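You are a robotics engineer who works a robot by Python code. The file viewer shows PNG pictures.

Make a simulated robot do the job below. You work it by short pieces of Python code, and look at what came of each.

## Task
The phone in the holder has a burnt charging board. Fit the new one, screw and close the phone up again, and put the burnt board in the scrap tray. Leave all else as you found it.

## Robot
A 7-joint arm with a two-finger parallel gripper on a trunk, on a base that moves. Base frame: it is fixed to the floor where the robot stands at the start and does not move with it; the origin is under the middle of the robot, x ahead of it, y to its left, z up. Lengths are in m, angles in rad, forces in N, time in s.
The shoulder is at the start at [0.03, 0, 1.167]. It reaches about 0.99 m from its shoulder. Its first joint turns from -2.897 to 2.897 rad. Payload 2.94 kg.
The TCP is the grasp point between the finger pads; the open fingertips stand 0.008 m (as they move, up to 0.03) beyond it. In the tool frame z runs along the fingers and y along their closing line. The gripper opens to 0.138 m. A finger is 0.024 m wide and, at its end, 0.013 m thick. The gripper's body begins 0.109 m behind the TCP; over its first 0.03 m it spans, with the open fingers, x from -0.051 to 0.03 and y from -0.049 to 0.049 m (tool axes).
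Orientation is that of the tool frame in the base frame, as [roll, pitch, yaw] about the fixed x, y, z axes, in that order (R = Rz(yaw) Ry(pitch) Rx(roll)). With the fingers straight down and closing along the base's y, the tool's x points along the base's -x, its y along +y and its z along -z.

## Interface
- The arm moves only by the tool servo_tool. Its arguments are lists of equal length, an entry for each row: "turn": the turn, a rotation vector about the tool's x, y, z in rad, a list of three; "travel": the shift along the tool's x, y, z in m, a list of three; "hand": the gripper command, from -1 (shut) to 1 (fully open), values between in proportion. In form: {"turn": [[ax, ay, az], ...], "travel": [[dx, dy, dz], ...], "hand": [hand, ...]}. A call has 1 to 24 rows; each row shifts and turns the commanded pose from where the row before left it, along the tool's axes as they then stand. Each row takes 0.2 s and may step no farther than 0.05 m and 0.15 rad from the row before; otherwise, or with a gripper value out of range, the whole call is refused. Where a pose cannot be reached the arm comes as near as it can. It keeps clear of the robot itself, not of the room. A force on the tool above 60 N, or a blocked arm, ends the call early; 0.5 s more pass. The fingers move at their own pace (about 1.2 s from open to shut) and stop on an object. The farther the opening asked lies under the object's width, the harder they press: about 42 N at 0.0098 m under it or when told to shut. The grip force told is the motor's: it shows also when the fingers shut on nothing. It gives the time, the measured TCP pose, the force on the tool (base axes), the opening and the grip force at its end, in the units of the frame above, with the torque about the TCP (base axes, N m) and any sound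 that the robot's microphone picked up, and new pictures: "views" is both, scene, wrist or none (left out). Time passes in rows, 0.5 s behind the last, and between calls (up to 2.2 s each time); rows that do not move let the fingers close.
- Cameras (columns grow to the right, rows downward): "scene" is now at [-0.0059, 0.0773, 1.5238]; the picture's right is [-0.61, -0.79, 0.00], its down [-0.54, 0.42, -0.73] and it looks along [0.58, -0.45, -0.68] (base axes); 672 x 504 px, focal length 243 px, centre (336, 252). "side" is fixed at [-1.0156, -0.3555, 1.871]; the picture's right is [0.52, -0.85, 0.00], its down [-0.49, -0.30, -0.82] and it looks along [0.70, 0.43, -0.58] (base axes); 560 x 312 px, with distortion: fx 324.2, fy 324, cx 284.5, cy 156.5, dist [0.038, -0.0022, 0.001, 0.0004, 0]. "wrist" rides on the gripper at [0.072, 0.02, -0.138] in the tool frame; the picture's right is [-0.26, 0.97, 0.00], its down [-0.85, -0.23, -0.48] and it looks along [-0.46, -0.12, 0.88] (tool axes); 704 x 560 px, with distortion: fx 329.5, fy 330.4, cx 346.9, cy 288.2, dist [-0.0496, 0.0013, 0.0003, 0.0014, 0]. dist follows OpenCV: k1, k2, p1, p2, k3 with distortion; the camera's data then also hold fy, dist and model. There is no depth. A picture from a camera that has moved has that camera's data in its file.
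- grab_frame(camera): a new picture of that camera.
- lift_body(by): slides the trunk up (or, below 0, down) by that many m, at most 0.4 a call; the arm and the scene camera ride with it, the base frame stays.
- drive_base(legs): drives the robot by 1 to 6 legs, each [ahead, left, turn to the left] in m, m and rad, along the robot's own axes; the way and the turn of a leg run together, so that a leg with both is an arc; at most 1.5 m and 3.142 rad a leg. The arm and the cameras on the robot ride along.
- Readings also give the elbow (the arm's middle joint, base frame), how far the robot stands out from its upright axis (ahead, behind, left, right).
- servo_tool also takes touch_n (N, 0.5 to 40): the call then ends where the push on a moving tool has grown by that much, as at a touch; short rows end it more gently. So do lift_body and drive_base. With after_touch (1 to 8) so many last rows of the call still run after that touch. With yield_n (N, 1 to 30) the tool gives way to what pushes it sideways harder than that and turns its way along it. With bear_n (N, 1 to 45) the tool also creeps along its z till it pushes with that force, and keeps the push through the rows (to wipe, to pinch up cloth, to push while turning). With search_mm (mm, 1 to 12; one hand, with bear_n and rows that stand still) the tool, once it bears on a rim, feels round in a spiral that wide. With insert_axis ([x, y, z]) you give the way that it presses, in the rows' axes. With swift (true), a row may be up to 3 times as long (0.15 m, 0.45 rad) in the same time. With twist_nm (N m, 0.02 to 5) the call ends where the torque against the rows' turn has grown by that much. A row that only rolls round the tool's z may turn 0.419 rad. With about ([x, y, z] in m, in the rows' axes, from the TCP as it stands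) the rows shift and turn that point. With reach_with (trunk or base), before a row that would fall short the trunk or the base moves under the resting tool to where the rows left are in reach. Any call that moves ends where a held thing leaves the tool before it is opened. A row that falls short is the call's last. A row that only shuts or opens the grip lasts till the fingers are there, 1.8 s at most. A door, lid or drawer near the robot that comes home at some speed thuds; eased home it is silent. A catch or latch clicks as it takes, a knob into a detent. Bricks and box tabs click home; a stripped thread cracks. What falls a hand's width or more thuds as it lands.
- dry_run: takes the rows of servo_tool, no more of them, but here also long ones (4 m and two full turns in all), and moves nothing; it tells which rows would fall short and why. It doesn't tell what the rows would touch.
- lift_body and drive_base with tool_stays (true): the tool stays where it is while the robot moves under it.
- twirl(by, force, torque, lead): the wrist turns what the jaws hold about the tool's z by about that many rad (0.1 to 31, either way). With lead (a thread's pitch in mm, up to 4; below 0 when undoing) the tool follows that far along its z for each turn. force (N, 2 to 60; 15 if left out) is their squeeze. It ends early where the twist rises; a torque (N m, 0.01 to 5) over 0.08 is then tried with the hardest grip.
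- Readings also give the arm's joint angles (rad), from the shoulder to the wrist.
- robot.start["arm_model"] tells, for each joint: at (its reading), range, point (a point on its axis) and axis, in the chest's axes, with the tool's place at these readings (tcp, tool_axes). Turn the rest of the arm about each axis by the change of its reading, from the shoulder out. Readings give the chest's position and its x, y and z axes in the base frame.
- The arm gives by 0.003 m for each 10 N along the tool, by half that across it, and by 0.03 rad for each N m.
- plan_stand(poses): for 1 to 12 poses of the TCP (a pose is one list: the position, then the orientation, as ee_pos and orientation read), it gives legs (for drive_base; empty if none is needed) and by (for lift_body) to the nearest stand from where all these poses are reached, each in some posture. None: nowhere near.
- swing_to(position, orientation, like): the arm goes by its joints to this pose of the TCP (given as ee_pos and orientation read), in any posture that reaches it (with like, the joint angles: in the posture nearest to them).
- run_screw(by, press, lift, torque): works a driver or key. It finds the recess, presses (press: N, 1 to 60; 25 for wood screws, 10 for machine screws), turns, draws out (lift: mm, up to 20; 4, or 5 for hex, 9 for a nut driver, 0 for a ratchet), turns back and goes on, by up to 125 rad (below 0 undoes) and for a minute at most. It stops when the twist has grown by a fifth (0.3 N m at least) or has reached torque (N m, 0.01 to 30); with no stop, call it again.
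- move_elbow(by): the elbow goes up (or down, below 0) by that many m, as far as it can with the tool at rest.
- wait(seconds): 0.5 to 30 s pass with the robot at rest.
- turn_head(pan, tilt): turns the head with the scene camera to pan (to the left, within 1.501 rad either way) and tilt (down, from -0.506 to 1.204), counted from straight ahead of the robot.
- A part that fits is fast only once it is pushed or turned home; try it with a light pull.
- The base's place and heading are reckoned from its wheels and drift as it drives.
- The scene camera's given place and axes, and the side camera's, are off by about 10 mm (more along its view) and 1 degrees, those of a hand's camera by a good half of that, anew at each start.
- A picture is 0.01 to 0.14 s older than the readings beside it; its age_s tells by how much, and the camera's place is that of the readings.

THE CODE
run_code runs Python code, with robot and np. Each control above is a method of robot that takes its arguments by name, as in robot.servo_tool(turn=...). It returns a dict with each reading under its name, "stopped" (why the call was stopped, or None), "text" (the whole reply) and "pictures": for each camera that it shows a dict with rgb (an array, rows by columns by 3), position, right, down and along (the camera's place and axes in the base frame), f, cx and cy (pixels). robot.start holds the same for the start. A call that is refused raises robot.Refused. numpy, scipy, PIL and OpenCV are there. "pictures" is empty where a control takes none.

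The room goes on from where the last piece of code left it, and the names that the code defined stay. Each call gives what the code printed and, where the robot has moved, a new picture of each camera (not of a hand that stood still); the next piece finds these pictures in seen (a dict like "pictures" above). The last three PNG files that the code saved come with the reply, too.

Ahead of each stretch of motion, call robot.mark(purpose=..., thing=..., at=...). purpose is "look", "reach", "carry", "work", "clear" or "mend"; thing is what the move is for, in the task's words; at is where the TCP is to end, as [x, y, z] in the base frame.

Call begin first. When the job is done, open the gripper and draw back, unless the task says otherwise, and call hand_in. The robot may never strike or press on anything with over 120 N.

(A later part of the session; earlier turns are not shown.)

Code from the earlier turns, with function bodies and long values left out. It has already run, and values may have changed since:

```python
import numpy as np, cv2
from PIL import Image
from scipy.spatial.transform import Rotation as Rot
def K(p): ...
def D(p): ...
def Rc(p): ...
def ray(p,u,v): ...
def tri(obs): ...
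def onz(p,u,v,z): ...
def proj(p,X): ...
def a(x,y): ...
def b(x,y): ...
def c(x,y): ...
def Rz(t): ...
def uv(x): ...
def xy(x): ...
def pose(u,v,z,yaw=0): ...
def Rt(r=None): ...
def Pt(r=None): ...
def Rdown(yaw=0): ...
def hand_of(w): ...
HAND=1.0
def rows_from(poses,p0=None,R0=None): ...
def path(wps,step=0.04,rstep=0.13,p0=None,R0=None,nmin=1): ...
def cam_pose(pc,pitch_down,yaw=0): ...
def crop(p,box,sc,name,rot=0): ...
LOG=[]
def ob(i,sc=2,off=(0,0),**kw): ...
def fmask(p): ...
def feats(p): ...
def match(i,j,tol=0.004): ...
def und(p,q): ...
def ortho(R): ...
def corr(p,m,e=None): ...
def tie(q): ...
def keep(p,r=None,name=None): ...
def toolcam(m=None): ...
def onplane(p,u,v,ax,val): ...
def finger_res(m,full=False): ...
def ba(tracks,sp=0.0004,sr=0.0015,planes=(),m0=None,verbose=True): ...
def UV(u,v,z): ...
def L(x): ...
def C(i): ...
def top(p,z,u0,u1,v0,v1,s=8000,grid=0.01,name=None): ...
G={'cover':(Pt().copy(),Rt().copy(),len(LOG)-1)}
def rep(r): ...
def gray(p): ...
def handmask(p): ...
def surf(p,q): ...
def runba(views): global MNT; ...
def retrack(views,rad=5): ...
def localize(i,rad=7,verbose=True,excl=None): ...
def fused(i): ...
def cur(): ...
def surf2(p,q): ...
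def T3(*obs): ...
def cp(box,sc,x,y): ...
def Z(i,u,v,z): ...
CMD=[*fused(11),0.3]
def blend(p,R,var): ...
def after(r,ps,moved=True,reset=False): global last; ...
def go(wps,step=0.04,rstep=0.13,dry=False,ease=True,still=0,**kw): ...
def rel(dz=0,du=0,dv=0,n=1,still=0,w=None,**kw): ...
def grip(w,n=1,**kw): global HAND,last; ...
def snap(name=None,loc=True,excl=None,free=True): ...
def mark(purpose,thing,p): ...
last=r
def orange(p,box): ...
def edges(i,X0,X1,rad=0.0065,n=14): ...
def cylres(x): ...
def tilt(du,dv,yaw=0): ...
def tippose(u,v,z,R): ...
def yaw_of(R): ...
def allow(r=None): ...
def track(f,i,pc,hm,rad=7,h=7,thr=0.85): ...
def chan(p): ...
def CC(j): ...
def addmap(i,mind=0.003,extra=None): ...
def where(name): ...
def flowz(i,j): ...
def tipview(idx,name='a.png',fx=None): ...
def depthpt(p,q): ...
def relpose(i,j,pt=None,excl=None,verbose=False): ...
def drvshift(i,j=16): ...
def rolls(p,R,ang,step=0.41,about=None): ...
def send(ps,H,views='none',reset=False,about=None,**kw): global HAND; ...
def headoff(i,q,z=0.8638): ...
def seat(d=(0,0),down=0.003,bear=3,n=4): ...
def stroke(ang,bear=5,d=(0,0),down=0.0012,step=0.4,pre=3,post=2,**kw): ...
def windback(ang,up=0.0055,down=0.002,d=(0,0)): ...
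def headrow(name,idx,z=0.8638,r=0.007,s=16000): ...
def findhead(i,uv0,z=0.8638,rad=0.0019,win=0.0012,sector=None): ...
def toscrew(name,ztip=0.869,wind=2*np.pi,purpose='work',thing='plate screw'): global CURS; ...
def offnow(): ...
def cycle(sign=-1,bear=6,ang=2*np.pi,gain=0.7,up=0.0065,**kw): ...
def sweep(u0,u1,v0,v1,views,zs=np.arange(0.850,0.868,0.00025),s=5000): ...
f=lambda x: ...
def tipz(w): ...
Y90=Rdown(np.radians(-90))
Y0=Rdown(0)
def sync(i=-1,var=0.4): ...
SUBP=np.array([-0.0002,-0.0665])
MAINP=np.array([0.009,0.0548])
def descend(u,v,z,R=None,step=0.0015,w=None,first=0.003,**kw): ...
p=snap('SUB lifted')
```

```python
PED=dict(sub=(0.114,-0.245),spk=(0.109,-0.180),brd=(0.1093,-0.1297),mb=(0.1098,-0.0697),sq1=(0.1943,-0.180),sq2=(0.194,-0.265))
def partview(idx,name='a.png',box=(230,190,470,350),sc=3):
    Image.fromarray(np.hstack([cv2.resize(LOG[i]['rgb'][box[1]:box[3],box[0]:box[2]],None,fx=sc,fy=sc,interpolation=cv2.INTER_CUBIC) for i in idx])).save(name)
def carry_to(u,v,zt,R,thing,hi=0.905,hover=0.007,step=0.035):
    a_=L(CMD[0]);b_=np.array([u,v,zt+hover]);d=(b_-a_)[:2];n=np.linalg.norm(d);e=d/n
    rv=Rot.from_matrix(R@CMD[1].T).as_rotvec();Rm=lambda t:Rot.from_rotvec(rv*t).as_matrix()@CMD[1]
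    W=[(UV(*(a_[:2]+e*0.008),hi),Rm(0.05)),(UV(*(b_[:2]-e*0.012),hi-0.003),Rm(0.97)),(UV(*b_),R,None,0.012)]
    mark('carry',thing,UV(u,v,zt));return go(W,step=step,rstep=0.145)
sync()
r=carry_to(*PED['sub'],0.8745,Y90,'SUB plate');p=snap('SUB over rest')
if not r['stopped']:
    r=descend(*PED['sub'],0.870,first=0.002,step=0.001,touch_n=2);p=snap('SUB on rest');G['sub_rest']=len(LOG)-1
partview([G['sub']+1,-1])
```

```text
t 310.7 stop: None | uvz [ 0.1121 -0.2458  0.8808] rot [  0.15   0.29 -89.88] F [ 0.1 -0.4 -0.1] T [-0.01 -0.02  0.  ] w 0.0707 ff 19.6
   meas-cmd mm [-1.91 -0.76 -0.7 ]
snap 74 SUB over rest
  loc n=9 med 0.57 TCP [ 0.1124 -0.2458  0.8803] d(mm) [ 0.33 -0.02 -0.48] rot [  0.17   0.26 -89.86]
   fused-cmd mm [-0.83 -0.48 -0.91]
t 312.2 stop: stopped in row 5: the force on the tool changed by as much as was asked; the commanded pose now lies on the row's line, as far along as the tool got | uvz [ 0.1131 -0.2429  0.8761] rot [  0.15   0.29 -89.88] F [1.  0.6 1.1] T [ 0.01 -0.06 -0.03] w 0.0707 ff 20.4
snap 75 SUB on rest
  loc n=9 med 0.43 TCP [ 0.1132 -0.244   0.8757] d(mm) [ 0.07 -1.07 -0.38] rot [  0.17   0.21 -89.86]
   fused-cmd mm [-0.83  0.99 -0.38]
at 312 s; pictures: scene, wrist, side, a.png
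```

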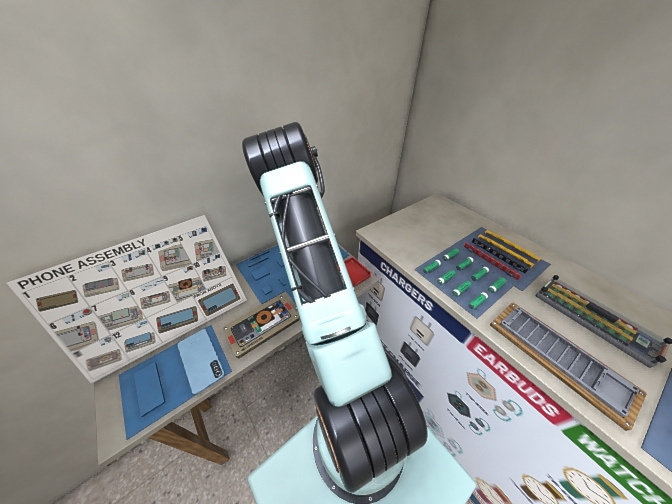

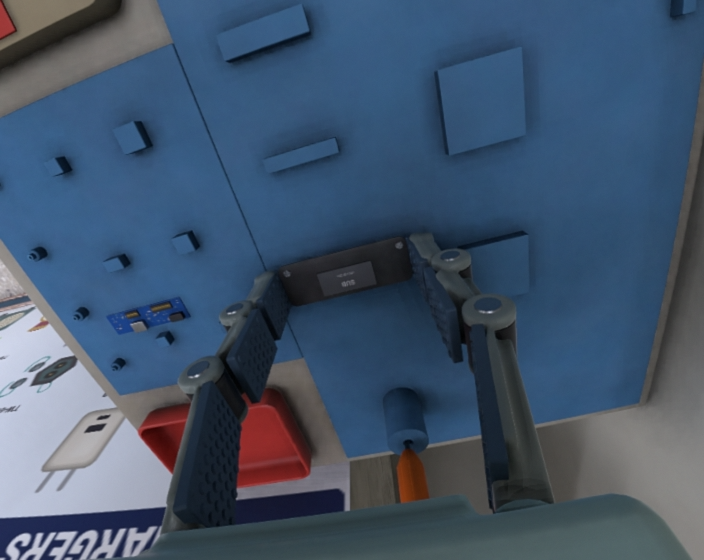

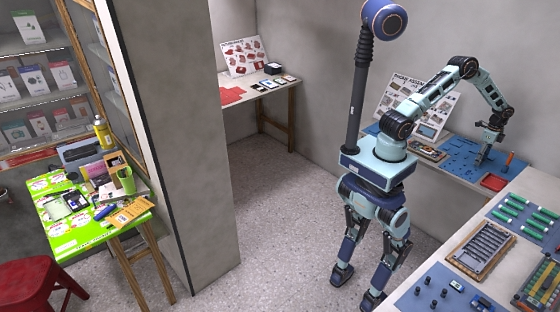

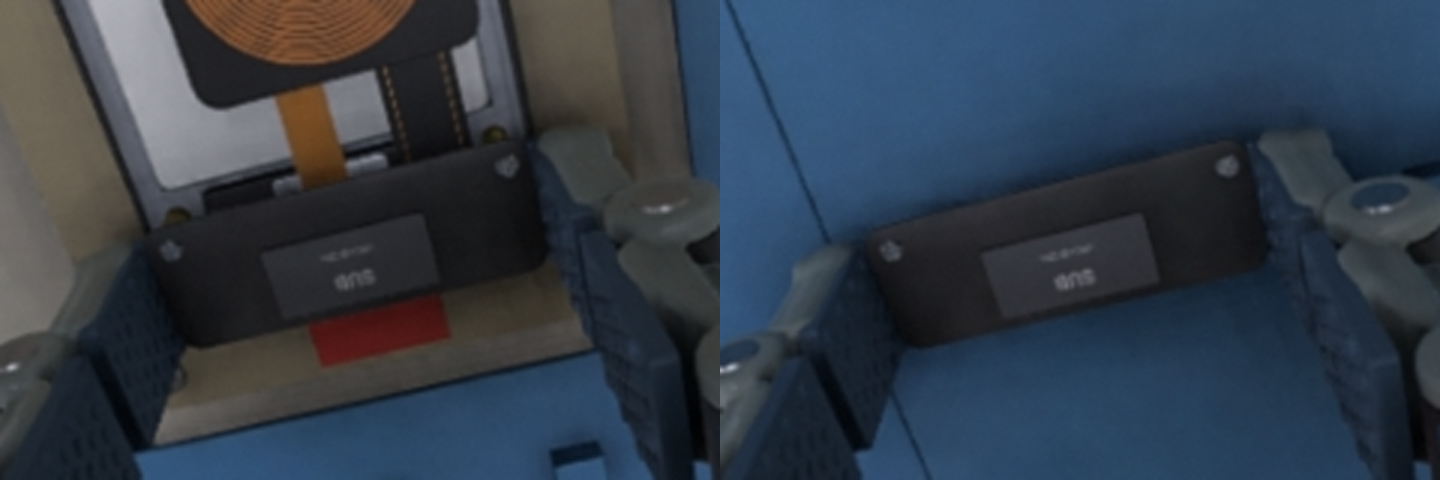

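```python
mark('clear','SUB plate',UV(*PED['sub'],0.90));grip(0.078,1);p=snap('SUB released');G['sub_rel']=len(LOG)-1
sync()
def reach_to(u,v,z,R,w,thing,hi=0.908,hover=0.008,step=0.042,up=None):
    a_=L(CMD[0]);b_=np.array([u,v,z+hover]);d=(b_-a_)[:2];e=d/np.linalg.norm(d)
    rv=Rot.from_matrix(R@CMD[1].T).as_rotvec();Rm=lambda t:Rot.from_rotvec(rv*t).as_matrix()@CMD[1]
    W=[(UV(a_[0],a_[1],a_[2]+0.012),CMD[1]),(UV(*(a_[:2]+e*0.025),max(hi,a_[2]+0.02)),Rm(0.08)),(UV(*(b_[:2]-e*0.01),max(hi,b_[2]+0.008)),Rm(0.98),hand_of(w)),(UV(*b_),R,None,0.01)]
    mark('reach',thing,UV(u,v,z));return go(W,step=step,rstep=0.145)
r=reach_to(*MAINP,0.8915,Y90,0.058,'MAIN plate');p=snap('over MAIN');crop(p,(230,150,470,350),6,'a.png')
HM={};VS=[10,20,21,39,70,71,73,len(LOG)-1,17,8]
for n_,b_ in dict(cam1=(-0.032,-0.021,0.067,0.078),cam2=(-0.032,-0.022,0.051,0.061),cam3=(-0.031,-0.023,0.037,0.046),cam1b=(-0.036,-0.018,0.063,0.081),cam2b=(-0.035,-0.019,0.047,0.063)).items(): print(n_,sweep(*b_,VS))
partview([G['sub_rest'],G['sub_rel']],'b.png')
```

```text
t 312.8 stop: None | uvz [ 0.113  -0.243   0.8761] rot [  0.15   0.29 -89.88] F [ 0.5 -0.   0.3] T [ 0.03 -0.    0.  ] w 0.0776 ff 0.1
   > mean force: [0.0, 0.04, 0.26]
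snap 76 SUB released
  loc n=7 med 0.61 TCP [ 0.113  -0.2439  0.8756] d(mm) [ 0.03 -0.96 -0.45] rot [  0.18   0.22 -89.86]
   fused-cmd mm [-0.96  1.08 -0.45]
t 315.4 stop: None | uvz [0.0118 0.0561 0.9006] rot [ -0.09   0.   -90.06] F [-0.1  0.3 -0.3] T [ 0.01 -0.03  0.  ] w 0.0575 ff 0.1
   meas-cmd mm [2.81 1.31 1.1 ]
snap 77 over MAIN
  loc n=32 med 0.35 TCP [0.0115 0.0561 0.9004] d(mm) [-0.34 -0.06 -0.18] rot [ -0.11   0.04 -90.09]
   fused-cmd mm [1.27 0.69 0.45]
cam1 (np.float64(0.862), 0.64, 6)
cam2 (np.float64(0.8615), 0.76, 9)
cam3 (np.float64(0.8595), 0.56, 9)
cam1b (np.float64(0.862), 0.53, 6)
cam2b (np.float64(0.8615), 0.66, 8)
at 315 s; pictures: scene, wrist, side, a.png, b.png
```

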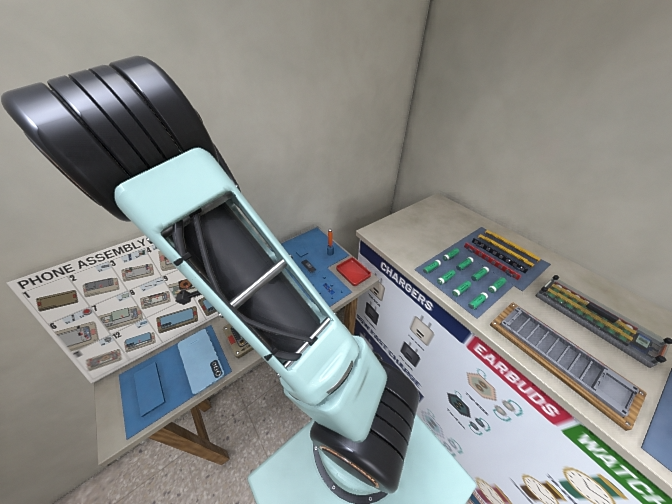

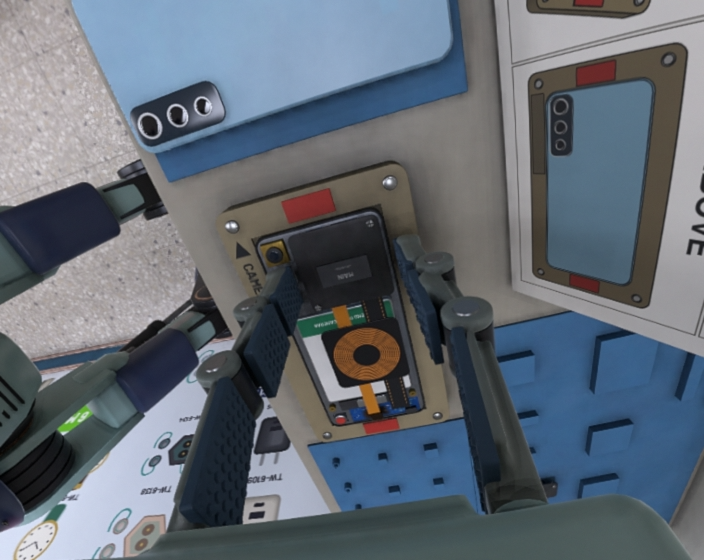

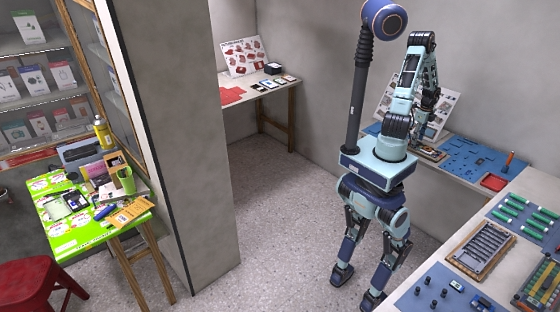

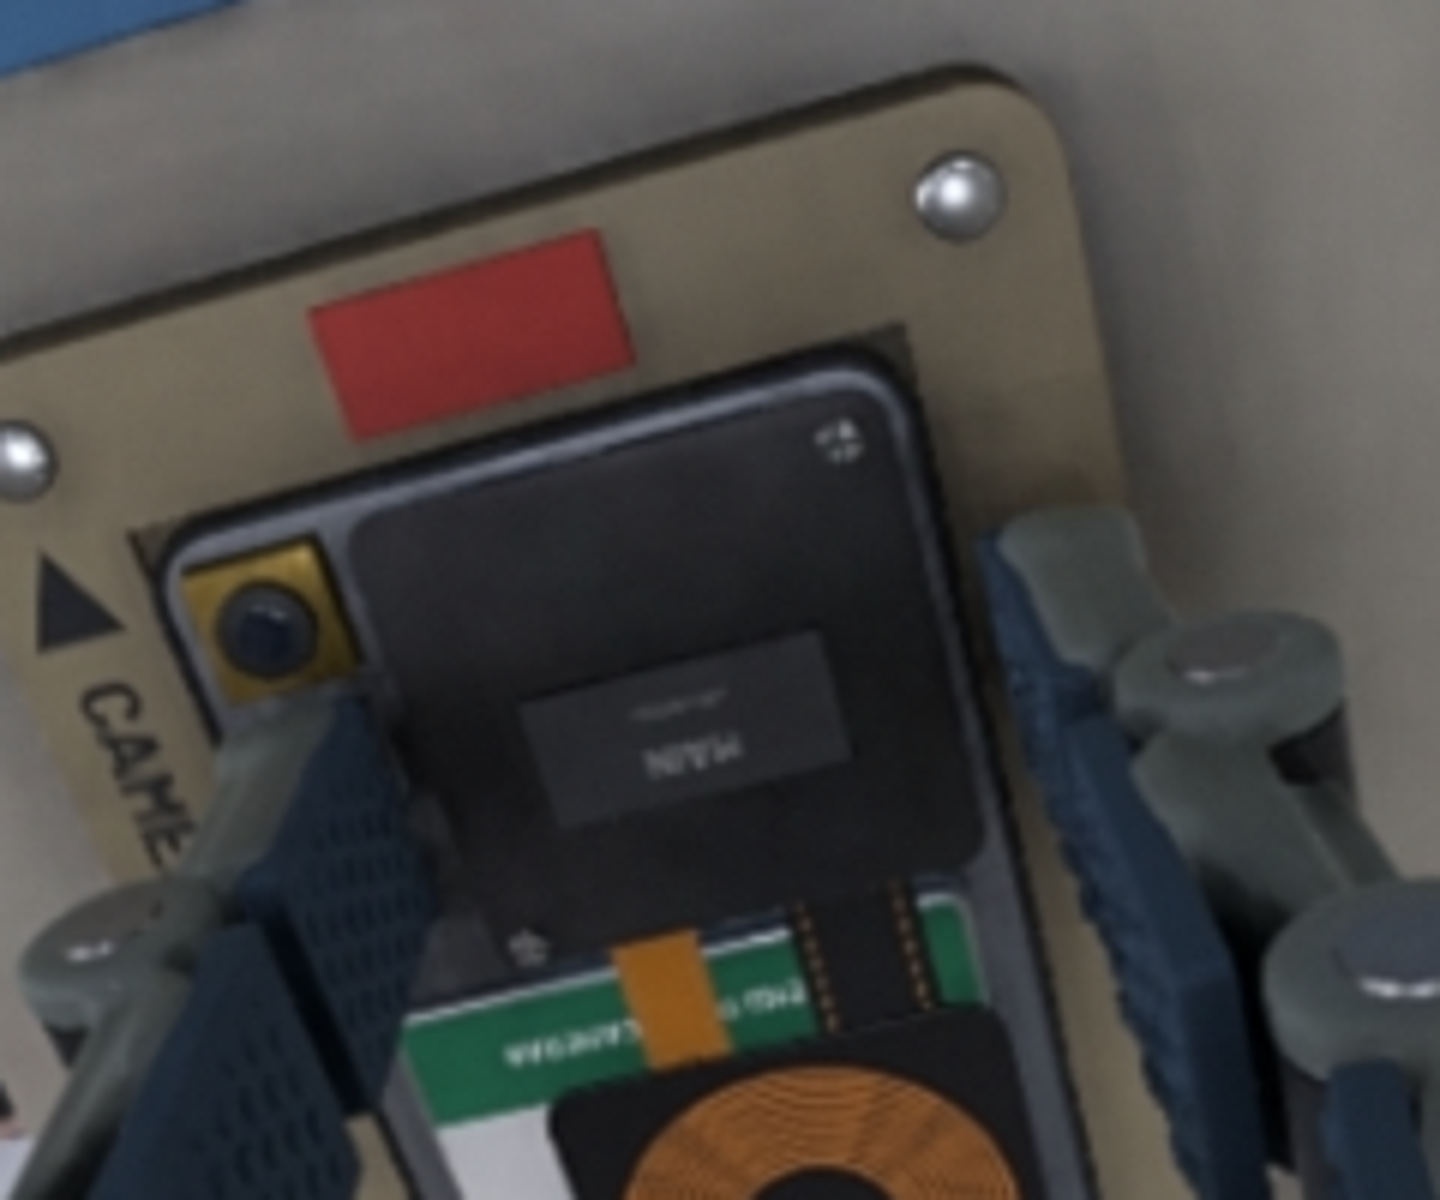

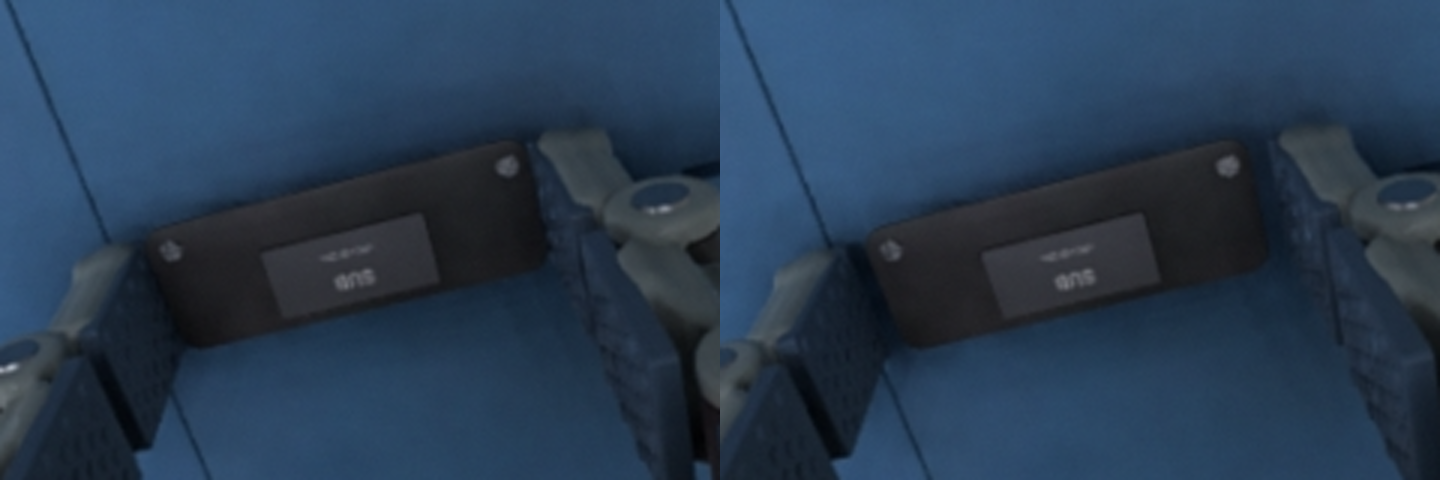

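```python
sync()
r=descend(0.009,0.0515,0.8885,Y90,first=0.004,step=0.0007,touch_n=1.5);p=snap('MAIN touch');zt=L(fused(-1)[0])[2]-tipz(last['width']);print('tip z',zt)
crop(p,(230,150,470,350),6,'a.png')
```

```text
t 318.0 stop: stopped in row 10: the force on the tool changed by as much as was asked; the commanded pose now lies on the row's line, as far along as the tool got | uvz [0.0088 0.05   0.892 ] rot [ -0.21   0.11 -90.06] F [-0.3 -0.1  0.3] T [-0.    0.01  0.  ] w 0.0575 ff 0.1
snap 78 MAIN touch
  loc n=32 med 0.25 TCP [0.0089 0.0503 0.8919] d(mm) [ 0.11  0.33 -0.12] rot [ -0.17   0.15 -90.1 ]
   fused-cmd mm [-0.12 -1.21 -0.12]
tip z 0.8626902852984244
at 318 s; pictures: scene, wrist, side, a.png
```

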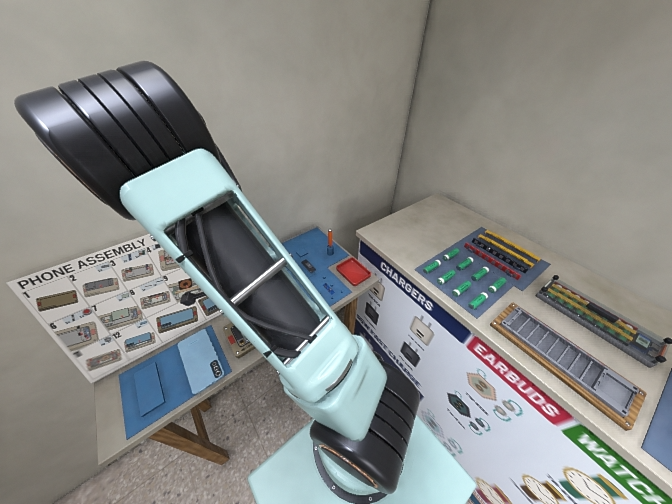

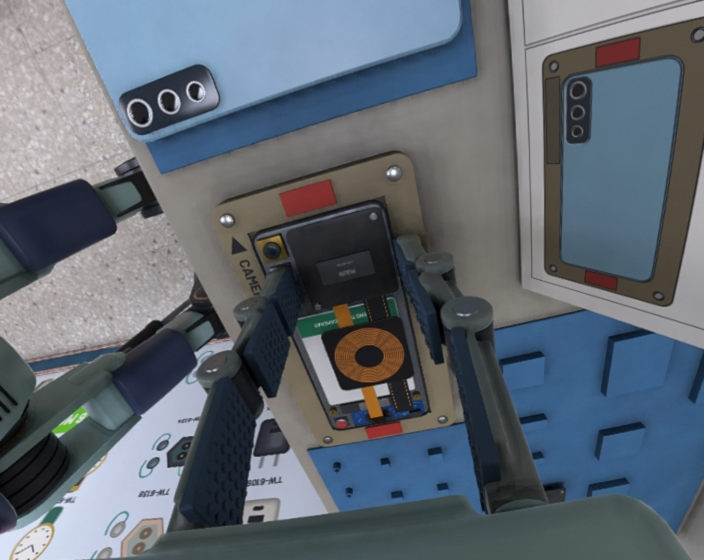

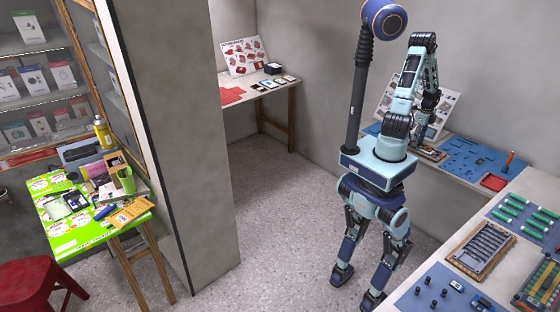

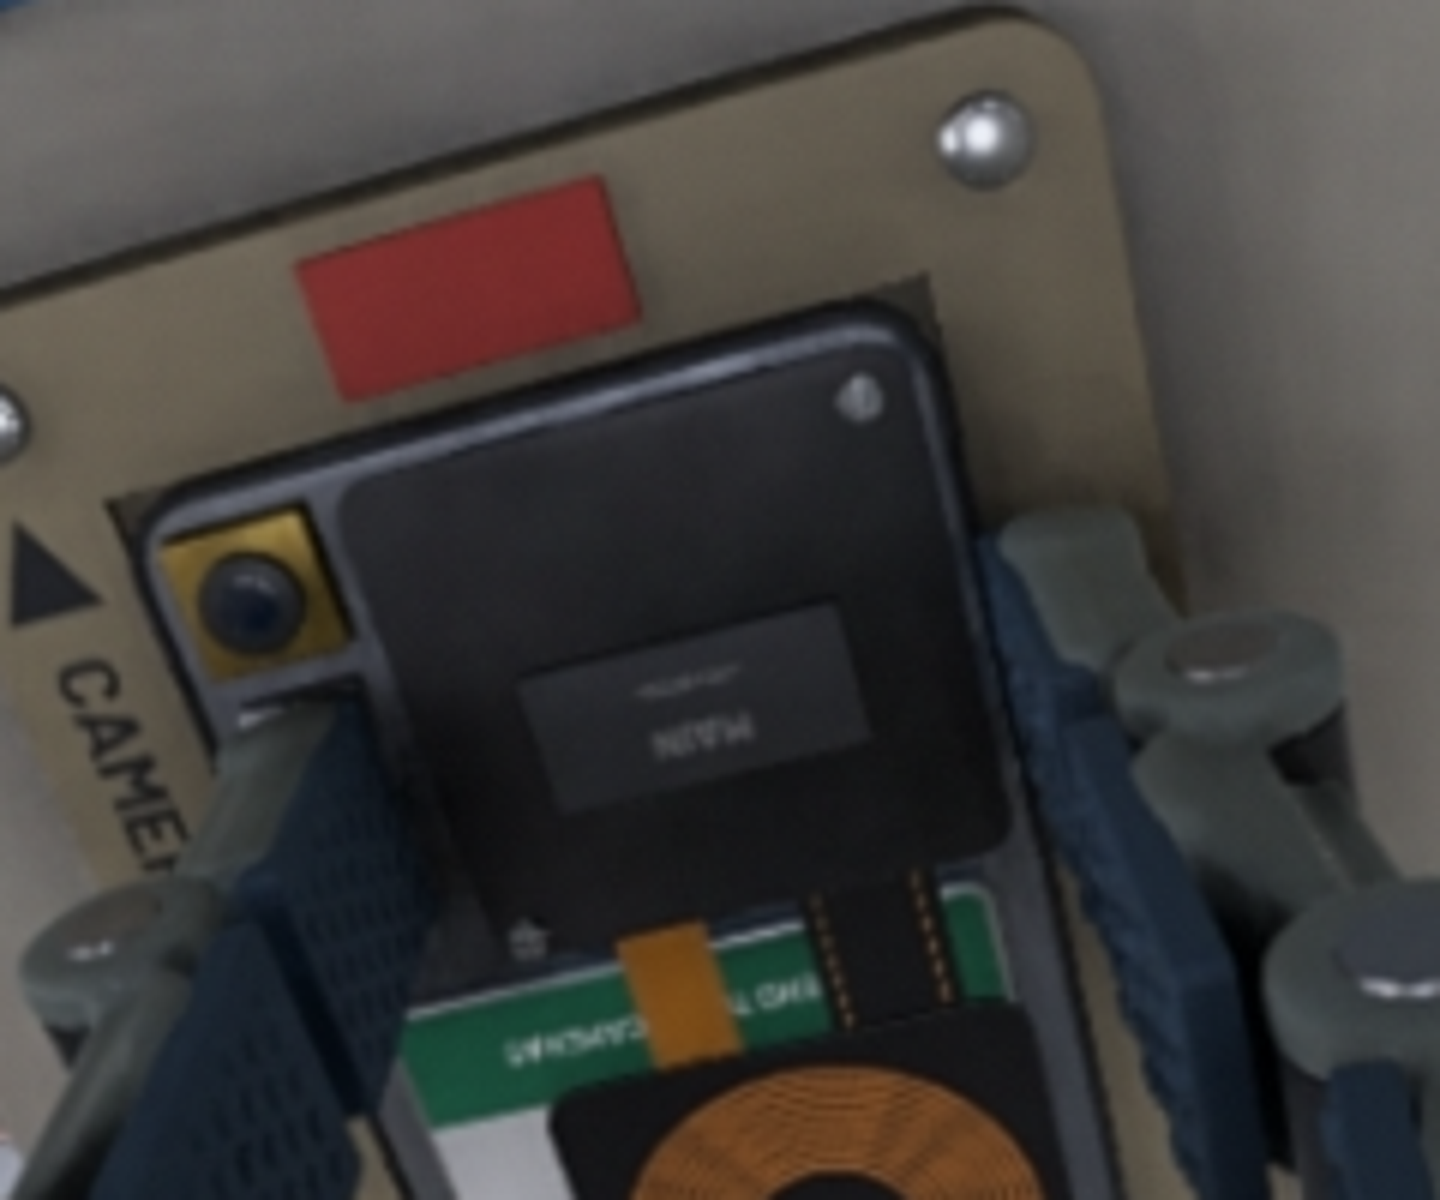

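```python
sync()
P0=CMD[0].copy();ps=[(P0+[0,0,0.0012],Y90),(UV(0.009,0.042,0.8932),Y90),(UV(0.009,0.0378,0.8932),Y90)]+[(UV(0.009,0.0378,0.8932-0.0007*k),Y90) for k in range(1,9)]
mark('reach','MAIN plate',UV(0.009,0.038,0.890))
r=send(ps,[HAND]*len(ps),touch_n=2);p=snap('MAIN touch 2');zt=L(fused(-1)[0])[2]-tipz(last['width']);print('tip z',zt)
crop(p,(230,150,470,350),6,'a.png')
```

```text
t 320.0 stop: stopped in row 7: the force on the tool changed by as much as was asked; the commanded pose now lies on the row's line, as far along as the tool got | uvz [0.0076 0.0368 0.8901] rot [  0.21  -0.06 -90.06] F [ 0.  -0.4  0.1] T [0.03 0.02 0.  ] w 0.0575 ff 0.1
snap 79 MAIN touch 2
  loc n=38 med 0.24 TCP [0.0087 0.0375 0.8916] d(mm) [1.1  0.64 1.46] rot [  0.29  -0.14 -90.08]
   fused-cmd mm [-0.34 -0.33  1.46]
tip z 0.8623702725944011
at 320 s; pictures: scene, wrist, side, a.png
```

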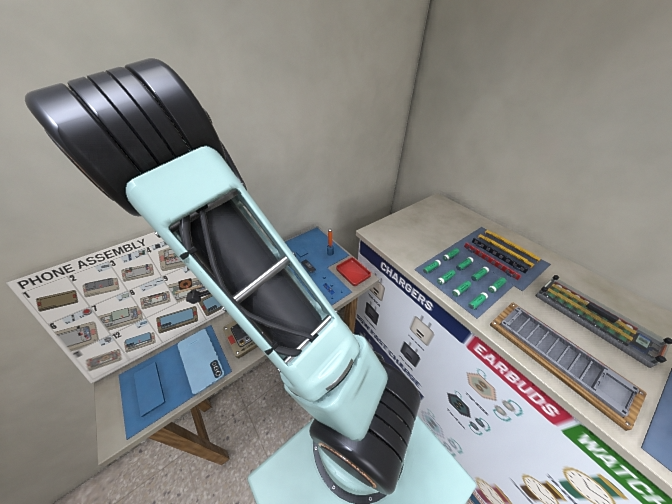

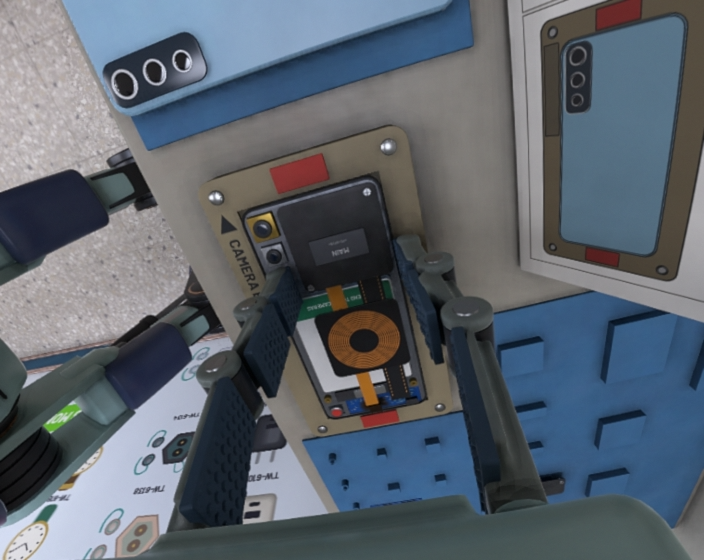

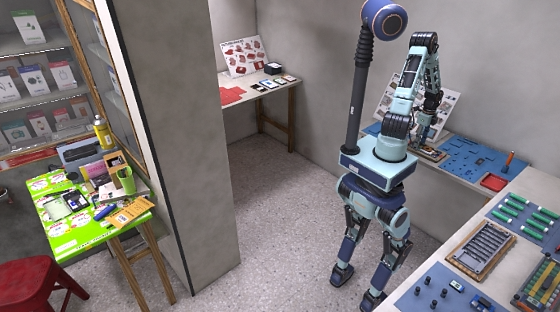

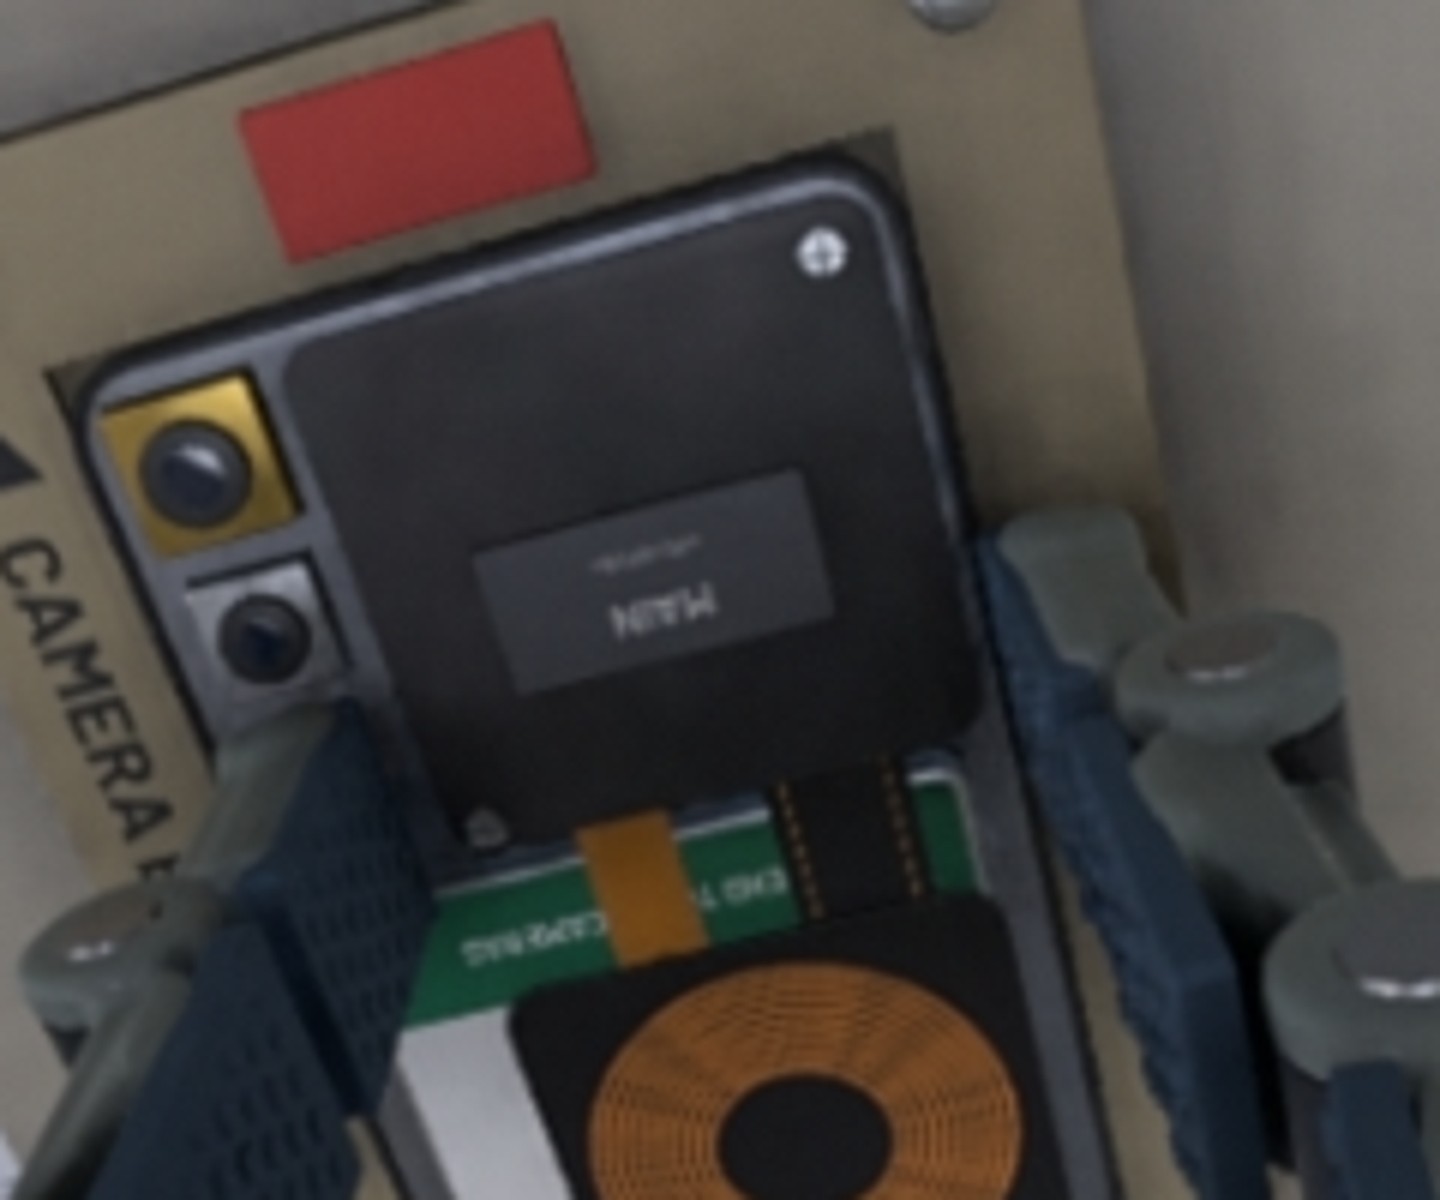

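```python
sync()
r=rel(0,dv=-0.0012,n=1,still=4,bear_n=1.5);p=snap('MAIN bear');zt=L(fused(-1)[0])[2]-tipz(last['width']);print('tip z',zt,relpose(-2,-1,np.zeros(3)))
```

```text
t 321.1 stop: None | uvz [0.009  0.0357 0.8914] rot [  0.21  -0.06 -90.06] F [0.3 1.5 2.9] T [-0.01  0.03 -0.04] w 0.0571 ff 0.1
   > mean force: [0.3, -0.06, 1.89]
snap 80 MAIN bear
  loc n=38 med 0.19 TCP [0.0087 0.0359 0.8915] d(mm) [-0.23  0.19  0.09] rot [  0.17  -0.11 -90.12]
   fused-cmd mm [ 0.07 -0.39 -0.07]
tip z 0.8622762122380865 [-0.04 -1.65 -0.24]
at 321 s; pictures: scene, wrist, side
```

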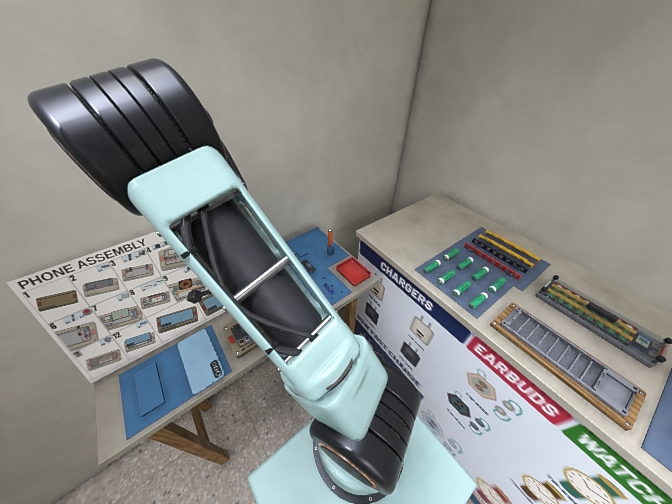

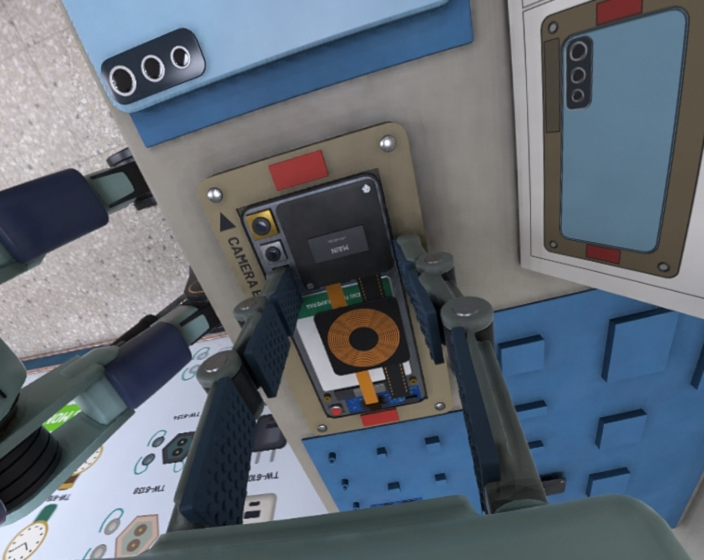

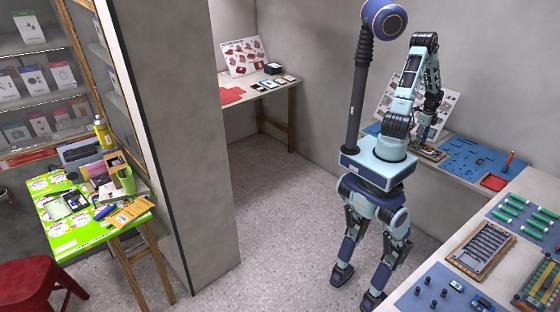

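```python
r=rel(0.0008,dv=0.0022,du=0.0003,n=2)
r=grip(0.046,2);p=snap('MAIN gripped');G['main']=len(LOG)-1;print('tip z',L(fused(-1)[0])[2]-tipz(last['width']))
if r['width']>0.049:
    mark('work','MAIN plate',UV(0.009,0.038,0.897))
    r=rel(0.005,n=10,touch_n=6);p=snap('MAIN lifted')
partview([G['main'],-1],box=(240,160,440,330),sc=3.5)
```

```text
t 321.9 stop: None | uvz [0.0089 0.0378 0.8919] rot [  0.21  -0.06 -90.06] F [-0.1  0.5  0.1] T [-0.02 -0.01  0.  ] w 0.0574 ff 0.0
   meas-cmd mm [-0.01 -0.69 -0.46]
t 322.7 stop: None | uvz [0.0088 0.0377 0.8923] rot [  0.21  -0.06 -90.06] F [-0.1 -0.9  2. ] T [ 0.02  0.07 -0.01] w 0.0455 ff 0.5
   > mean force: [-0.59, 0.32, 0.55]
snap 81 MAIN gripped
  loc n=38 med 0.18 TCP [0.0087 0.038  0.8929] d(mm) [-0.19  0.22  0.64] rot [  0.19  -0.17 -90.06]
   fused-cmd mm [-0.29 -0.29  0.73]
tip z 0.8633211988213547
at 323 s; pictures: scene, wrist, side, a.png
```

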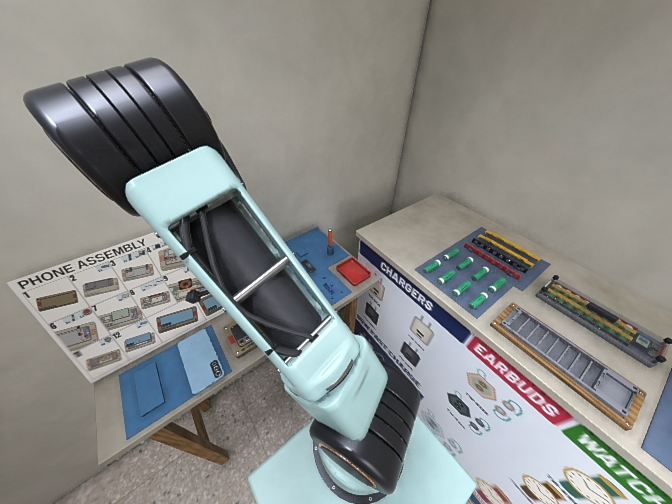

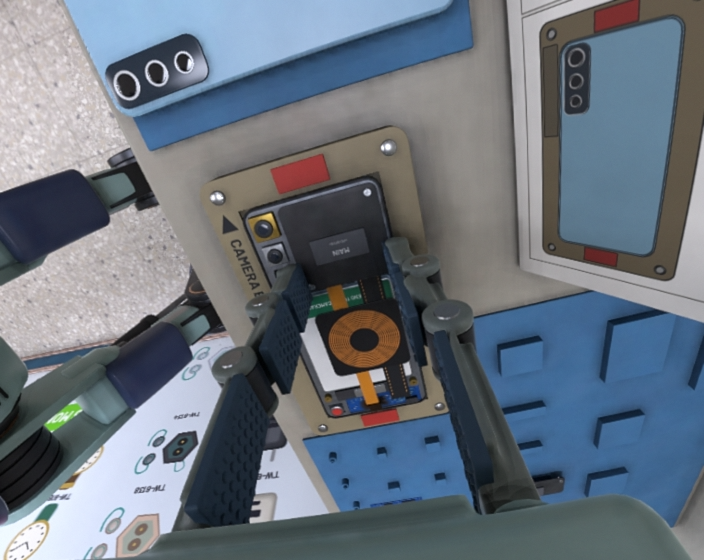

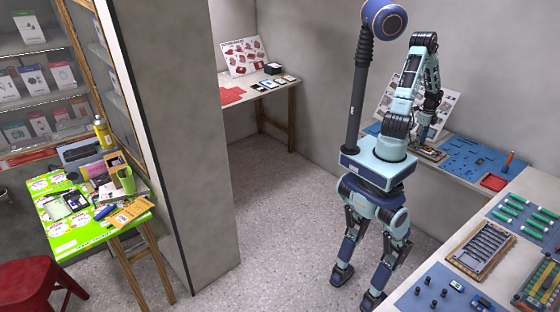

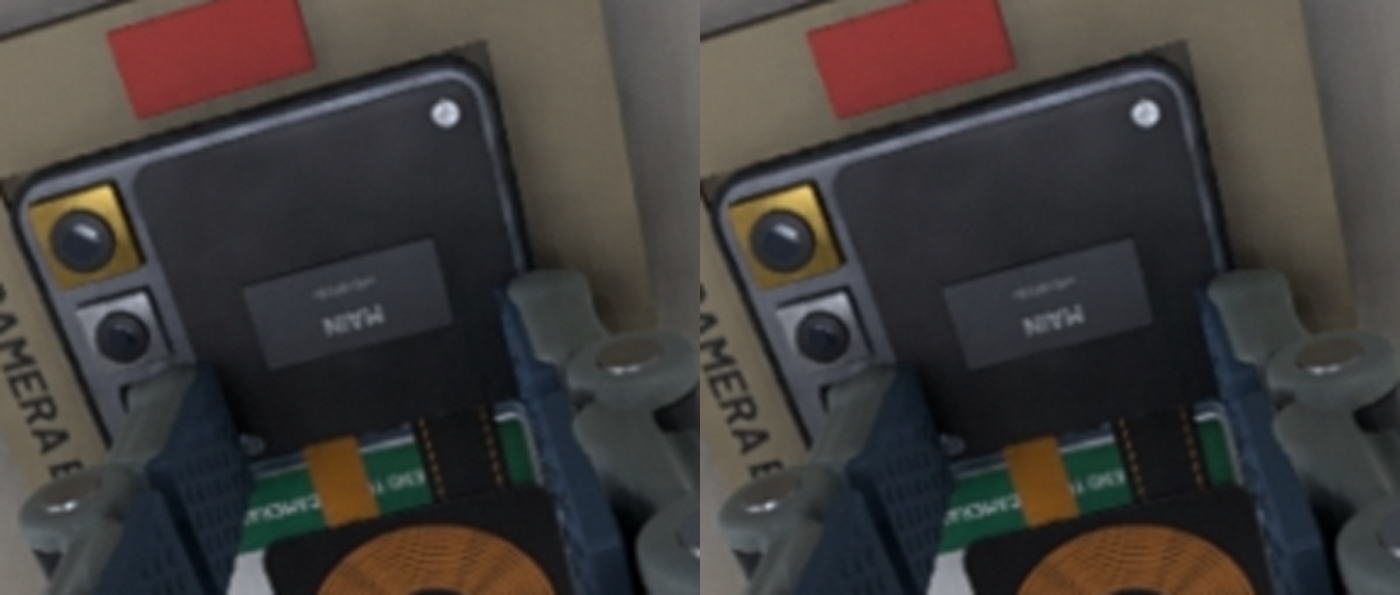

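```python
sync()
mark('mend','MAIN plate',UV(0.009,0.0555,0.891))
W=[(CMD[0]+[0,0,0.0015],Y90,hand_of(0.052)),(UV(0.009,0.040,0.899),Y90,hand_of(0.0555)),(UV(0.009,0.0555,0.900),Y0),(UV(0.009,0.0555,0.8955),Y0,None,0.0025)]
go(W,rstep=0.145);p=snap('over MAIN 2');crop(p,(230,170,470,370),6,'a.png')
Image.fromarray(np.vstack([headrow('main_near',[10,70,77,79,-1]),headrow('main_far',[10,20,77,79,-1])])).save('b.png')
```

```text
t 325.9 stop: None | uvz [0.0093 0.0566 0.8943] rot [-0.21  0.11  0.19] F [ 0.3 -0.2  0.1] T [-0.02  0.    0.03] w 0.0555 ff 0.1
   meas-cmd mm [ 0.26  1.09 -1.2 ]
snap 82 over MAIN 2
  loc n=44 med 0.17 TCP [0.0093 0.0551 0.8959] d(mm) [ 0.05 -1.5   1.58] rot [-0.25  0.02  0.23]
   fused-cmd mm [ 0.22 -0.75  0.75]
at 326 s; pictures: scene, wrist, side, a.png, b.png
```

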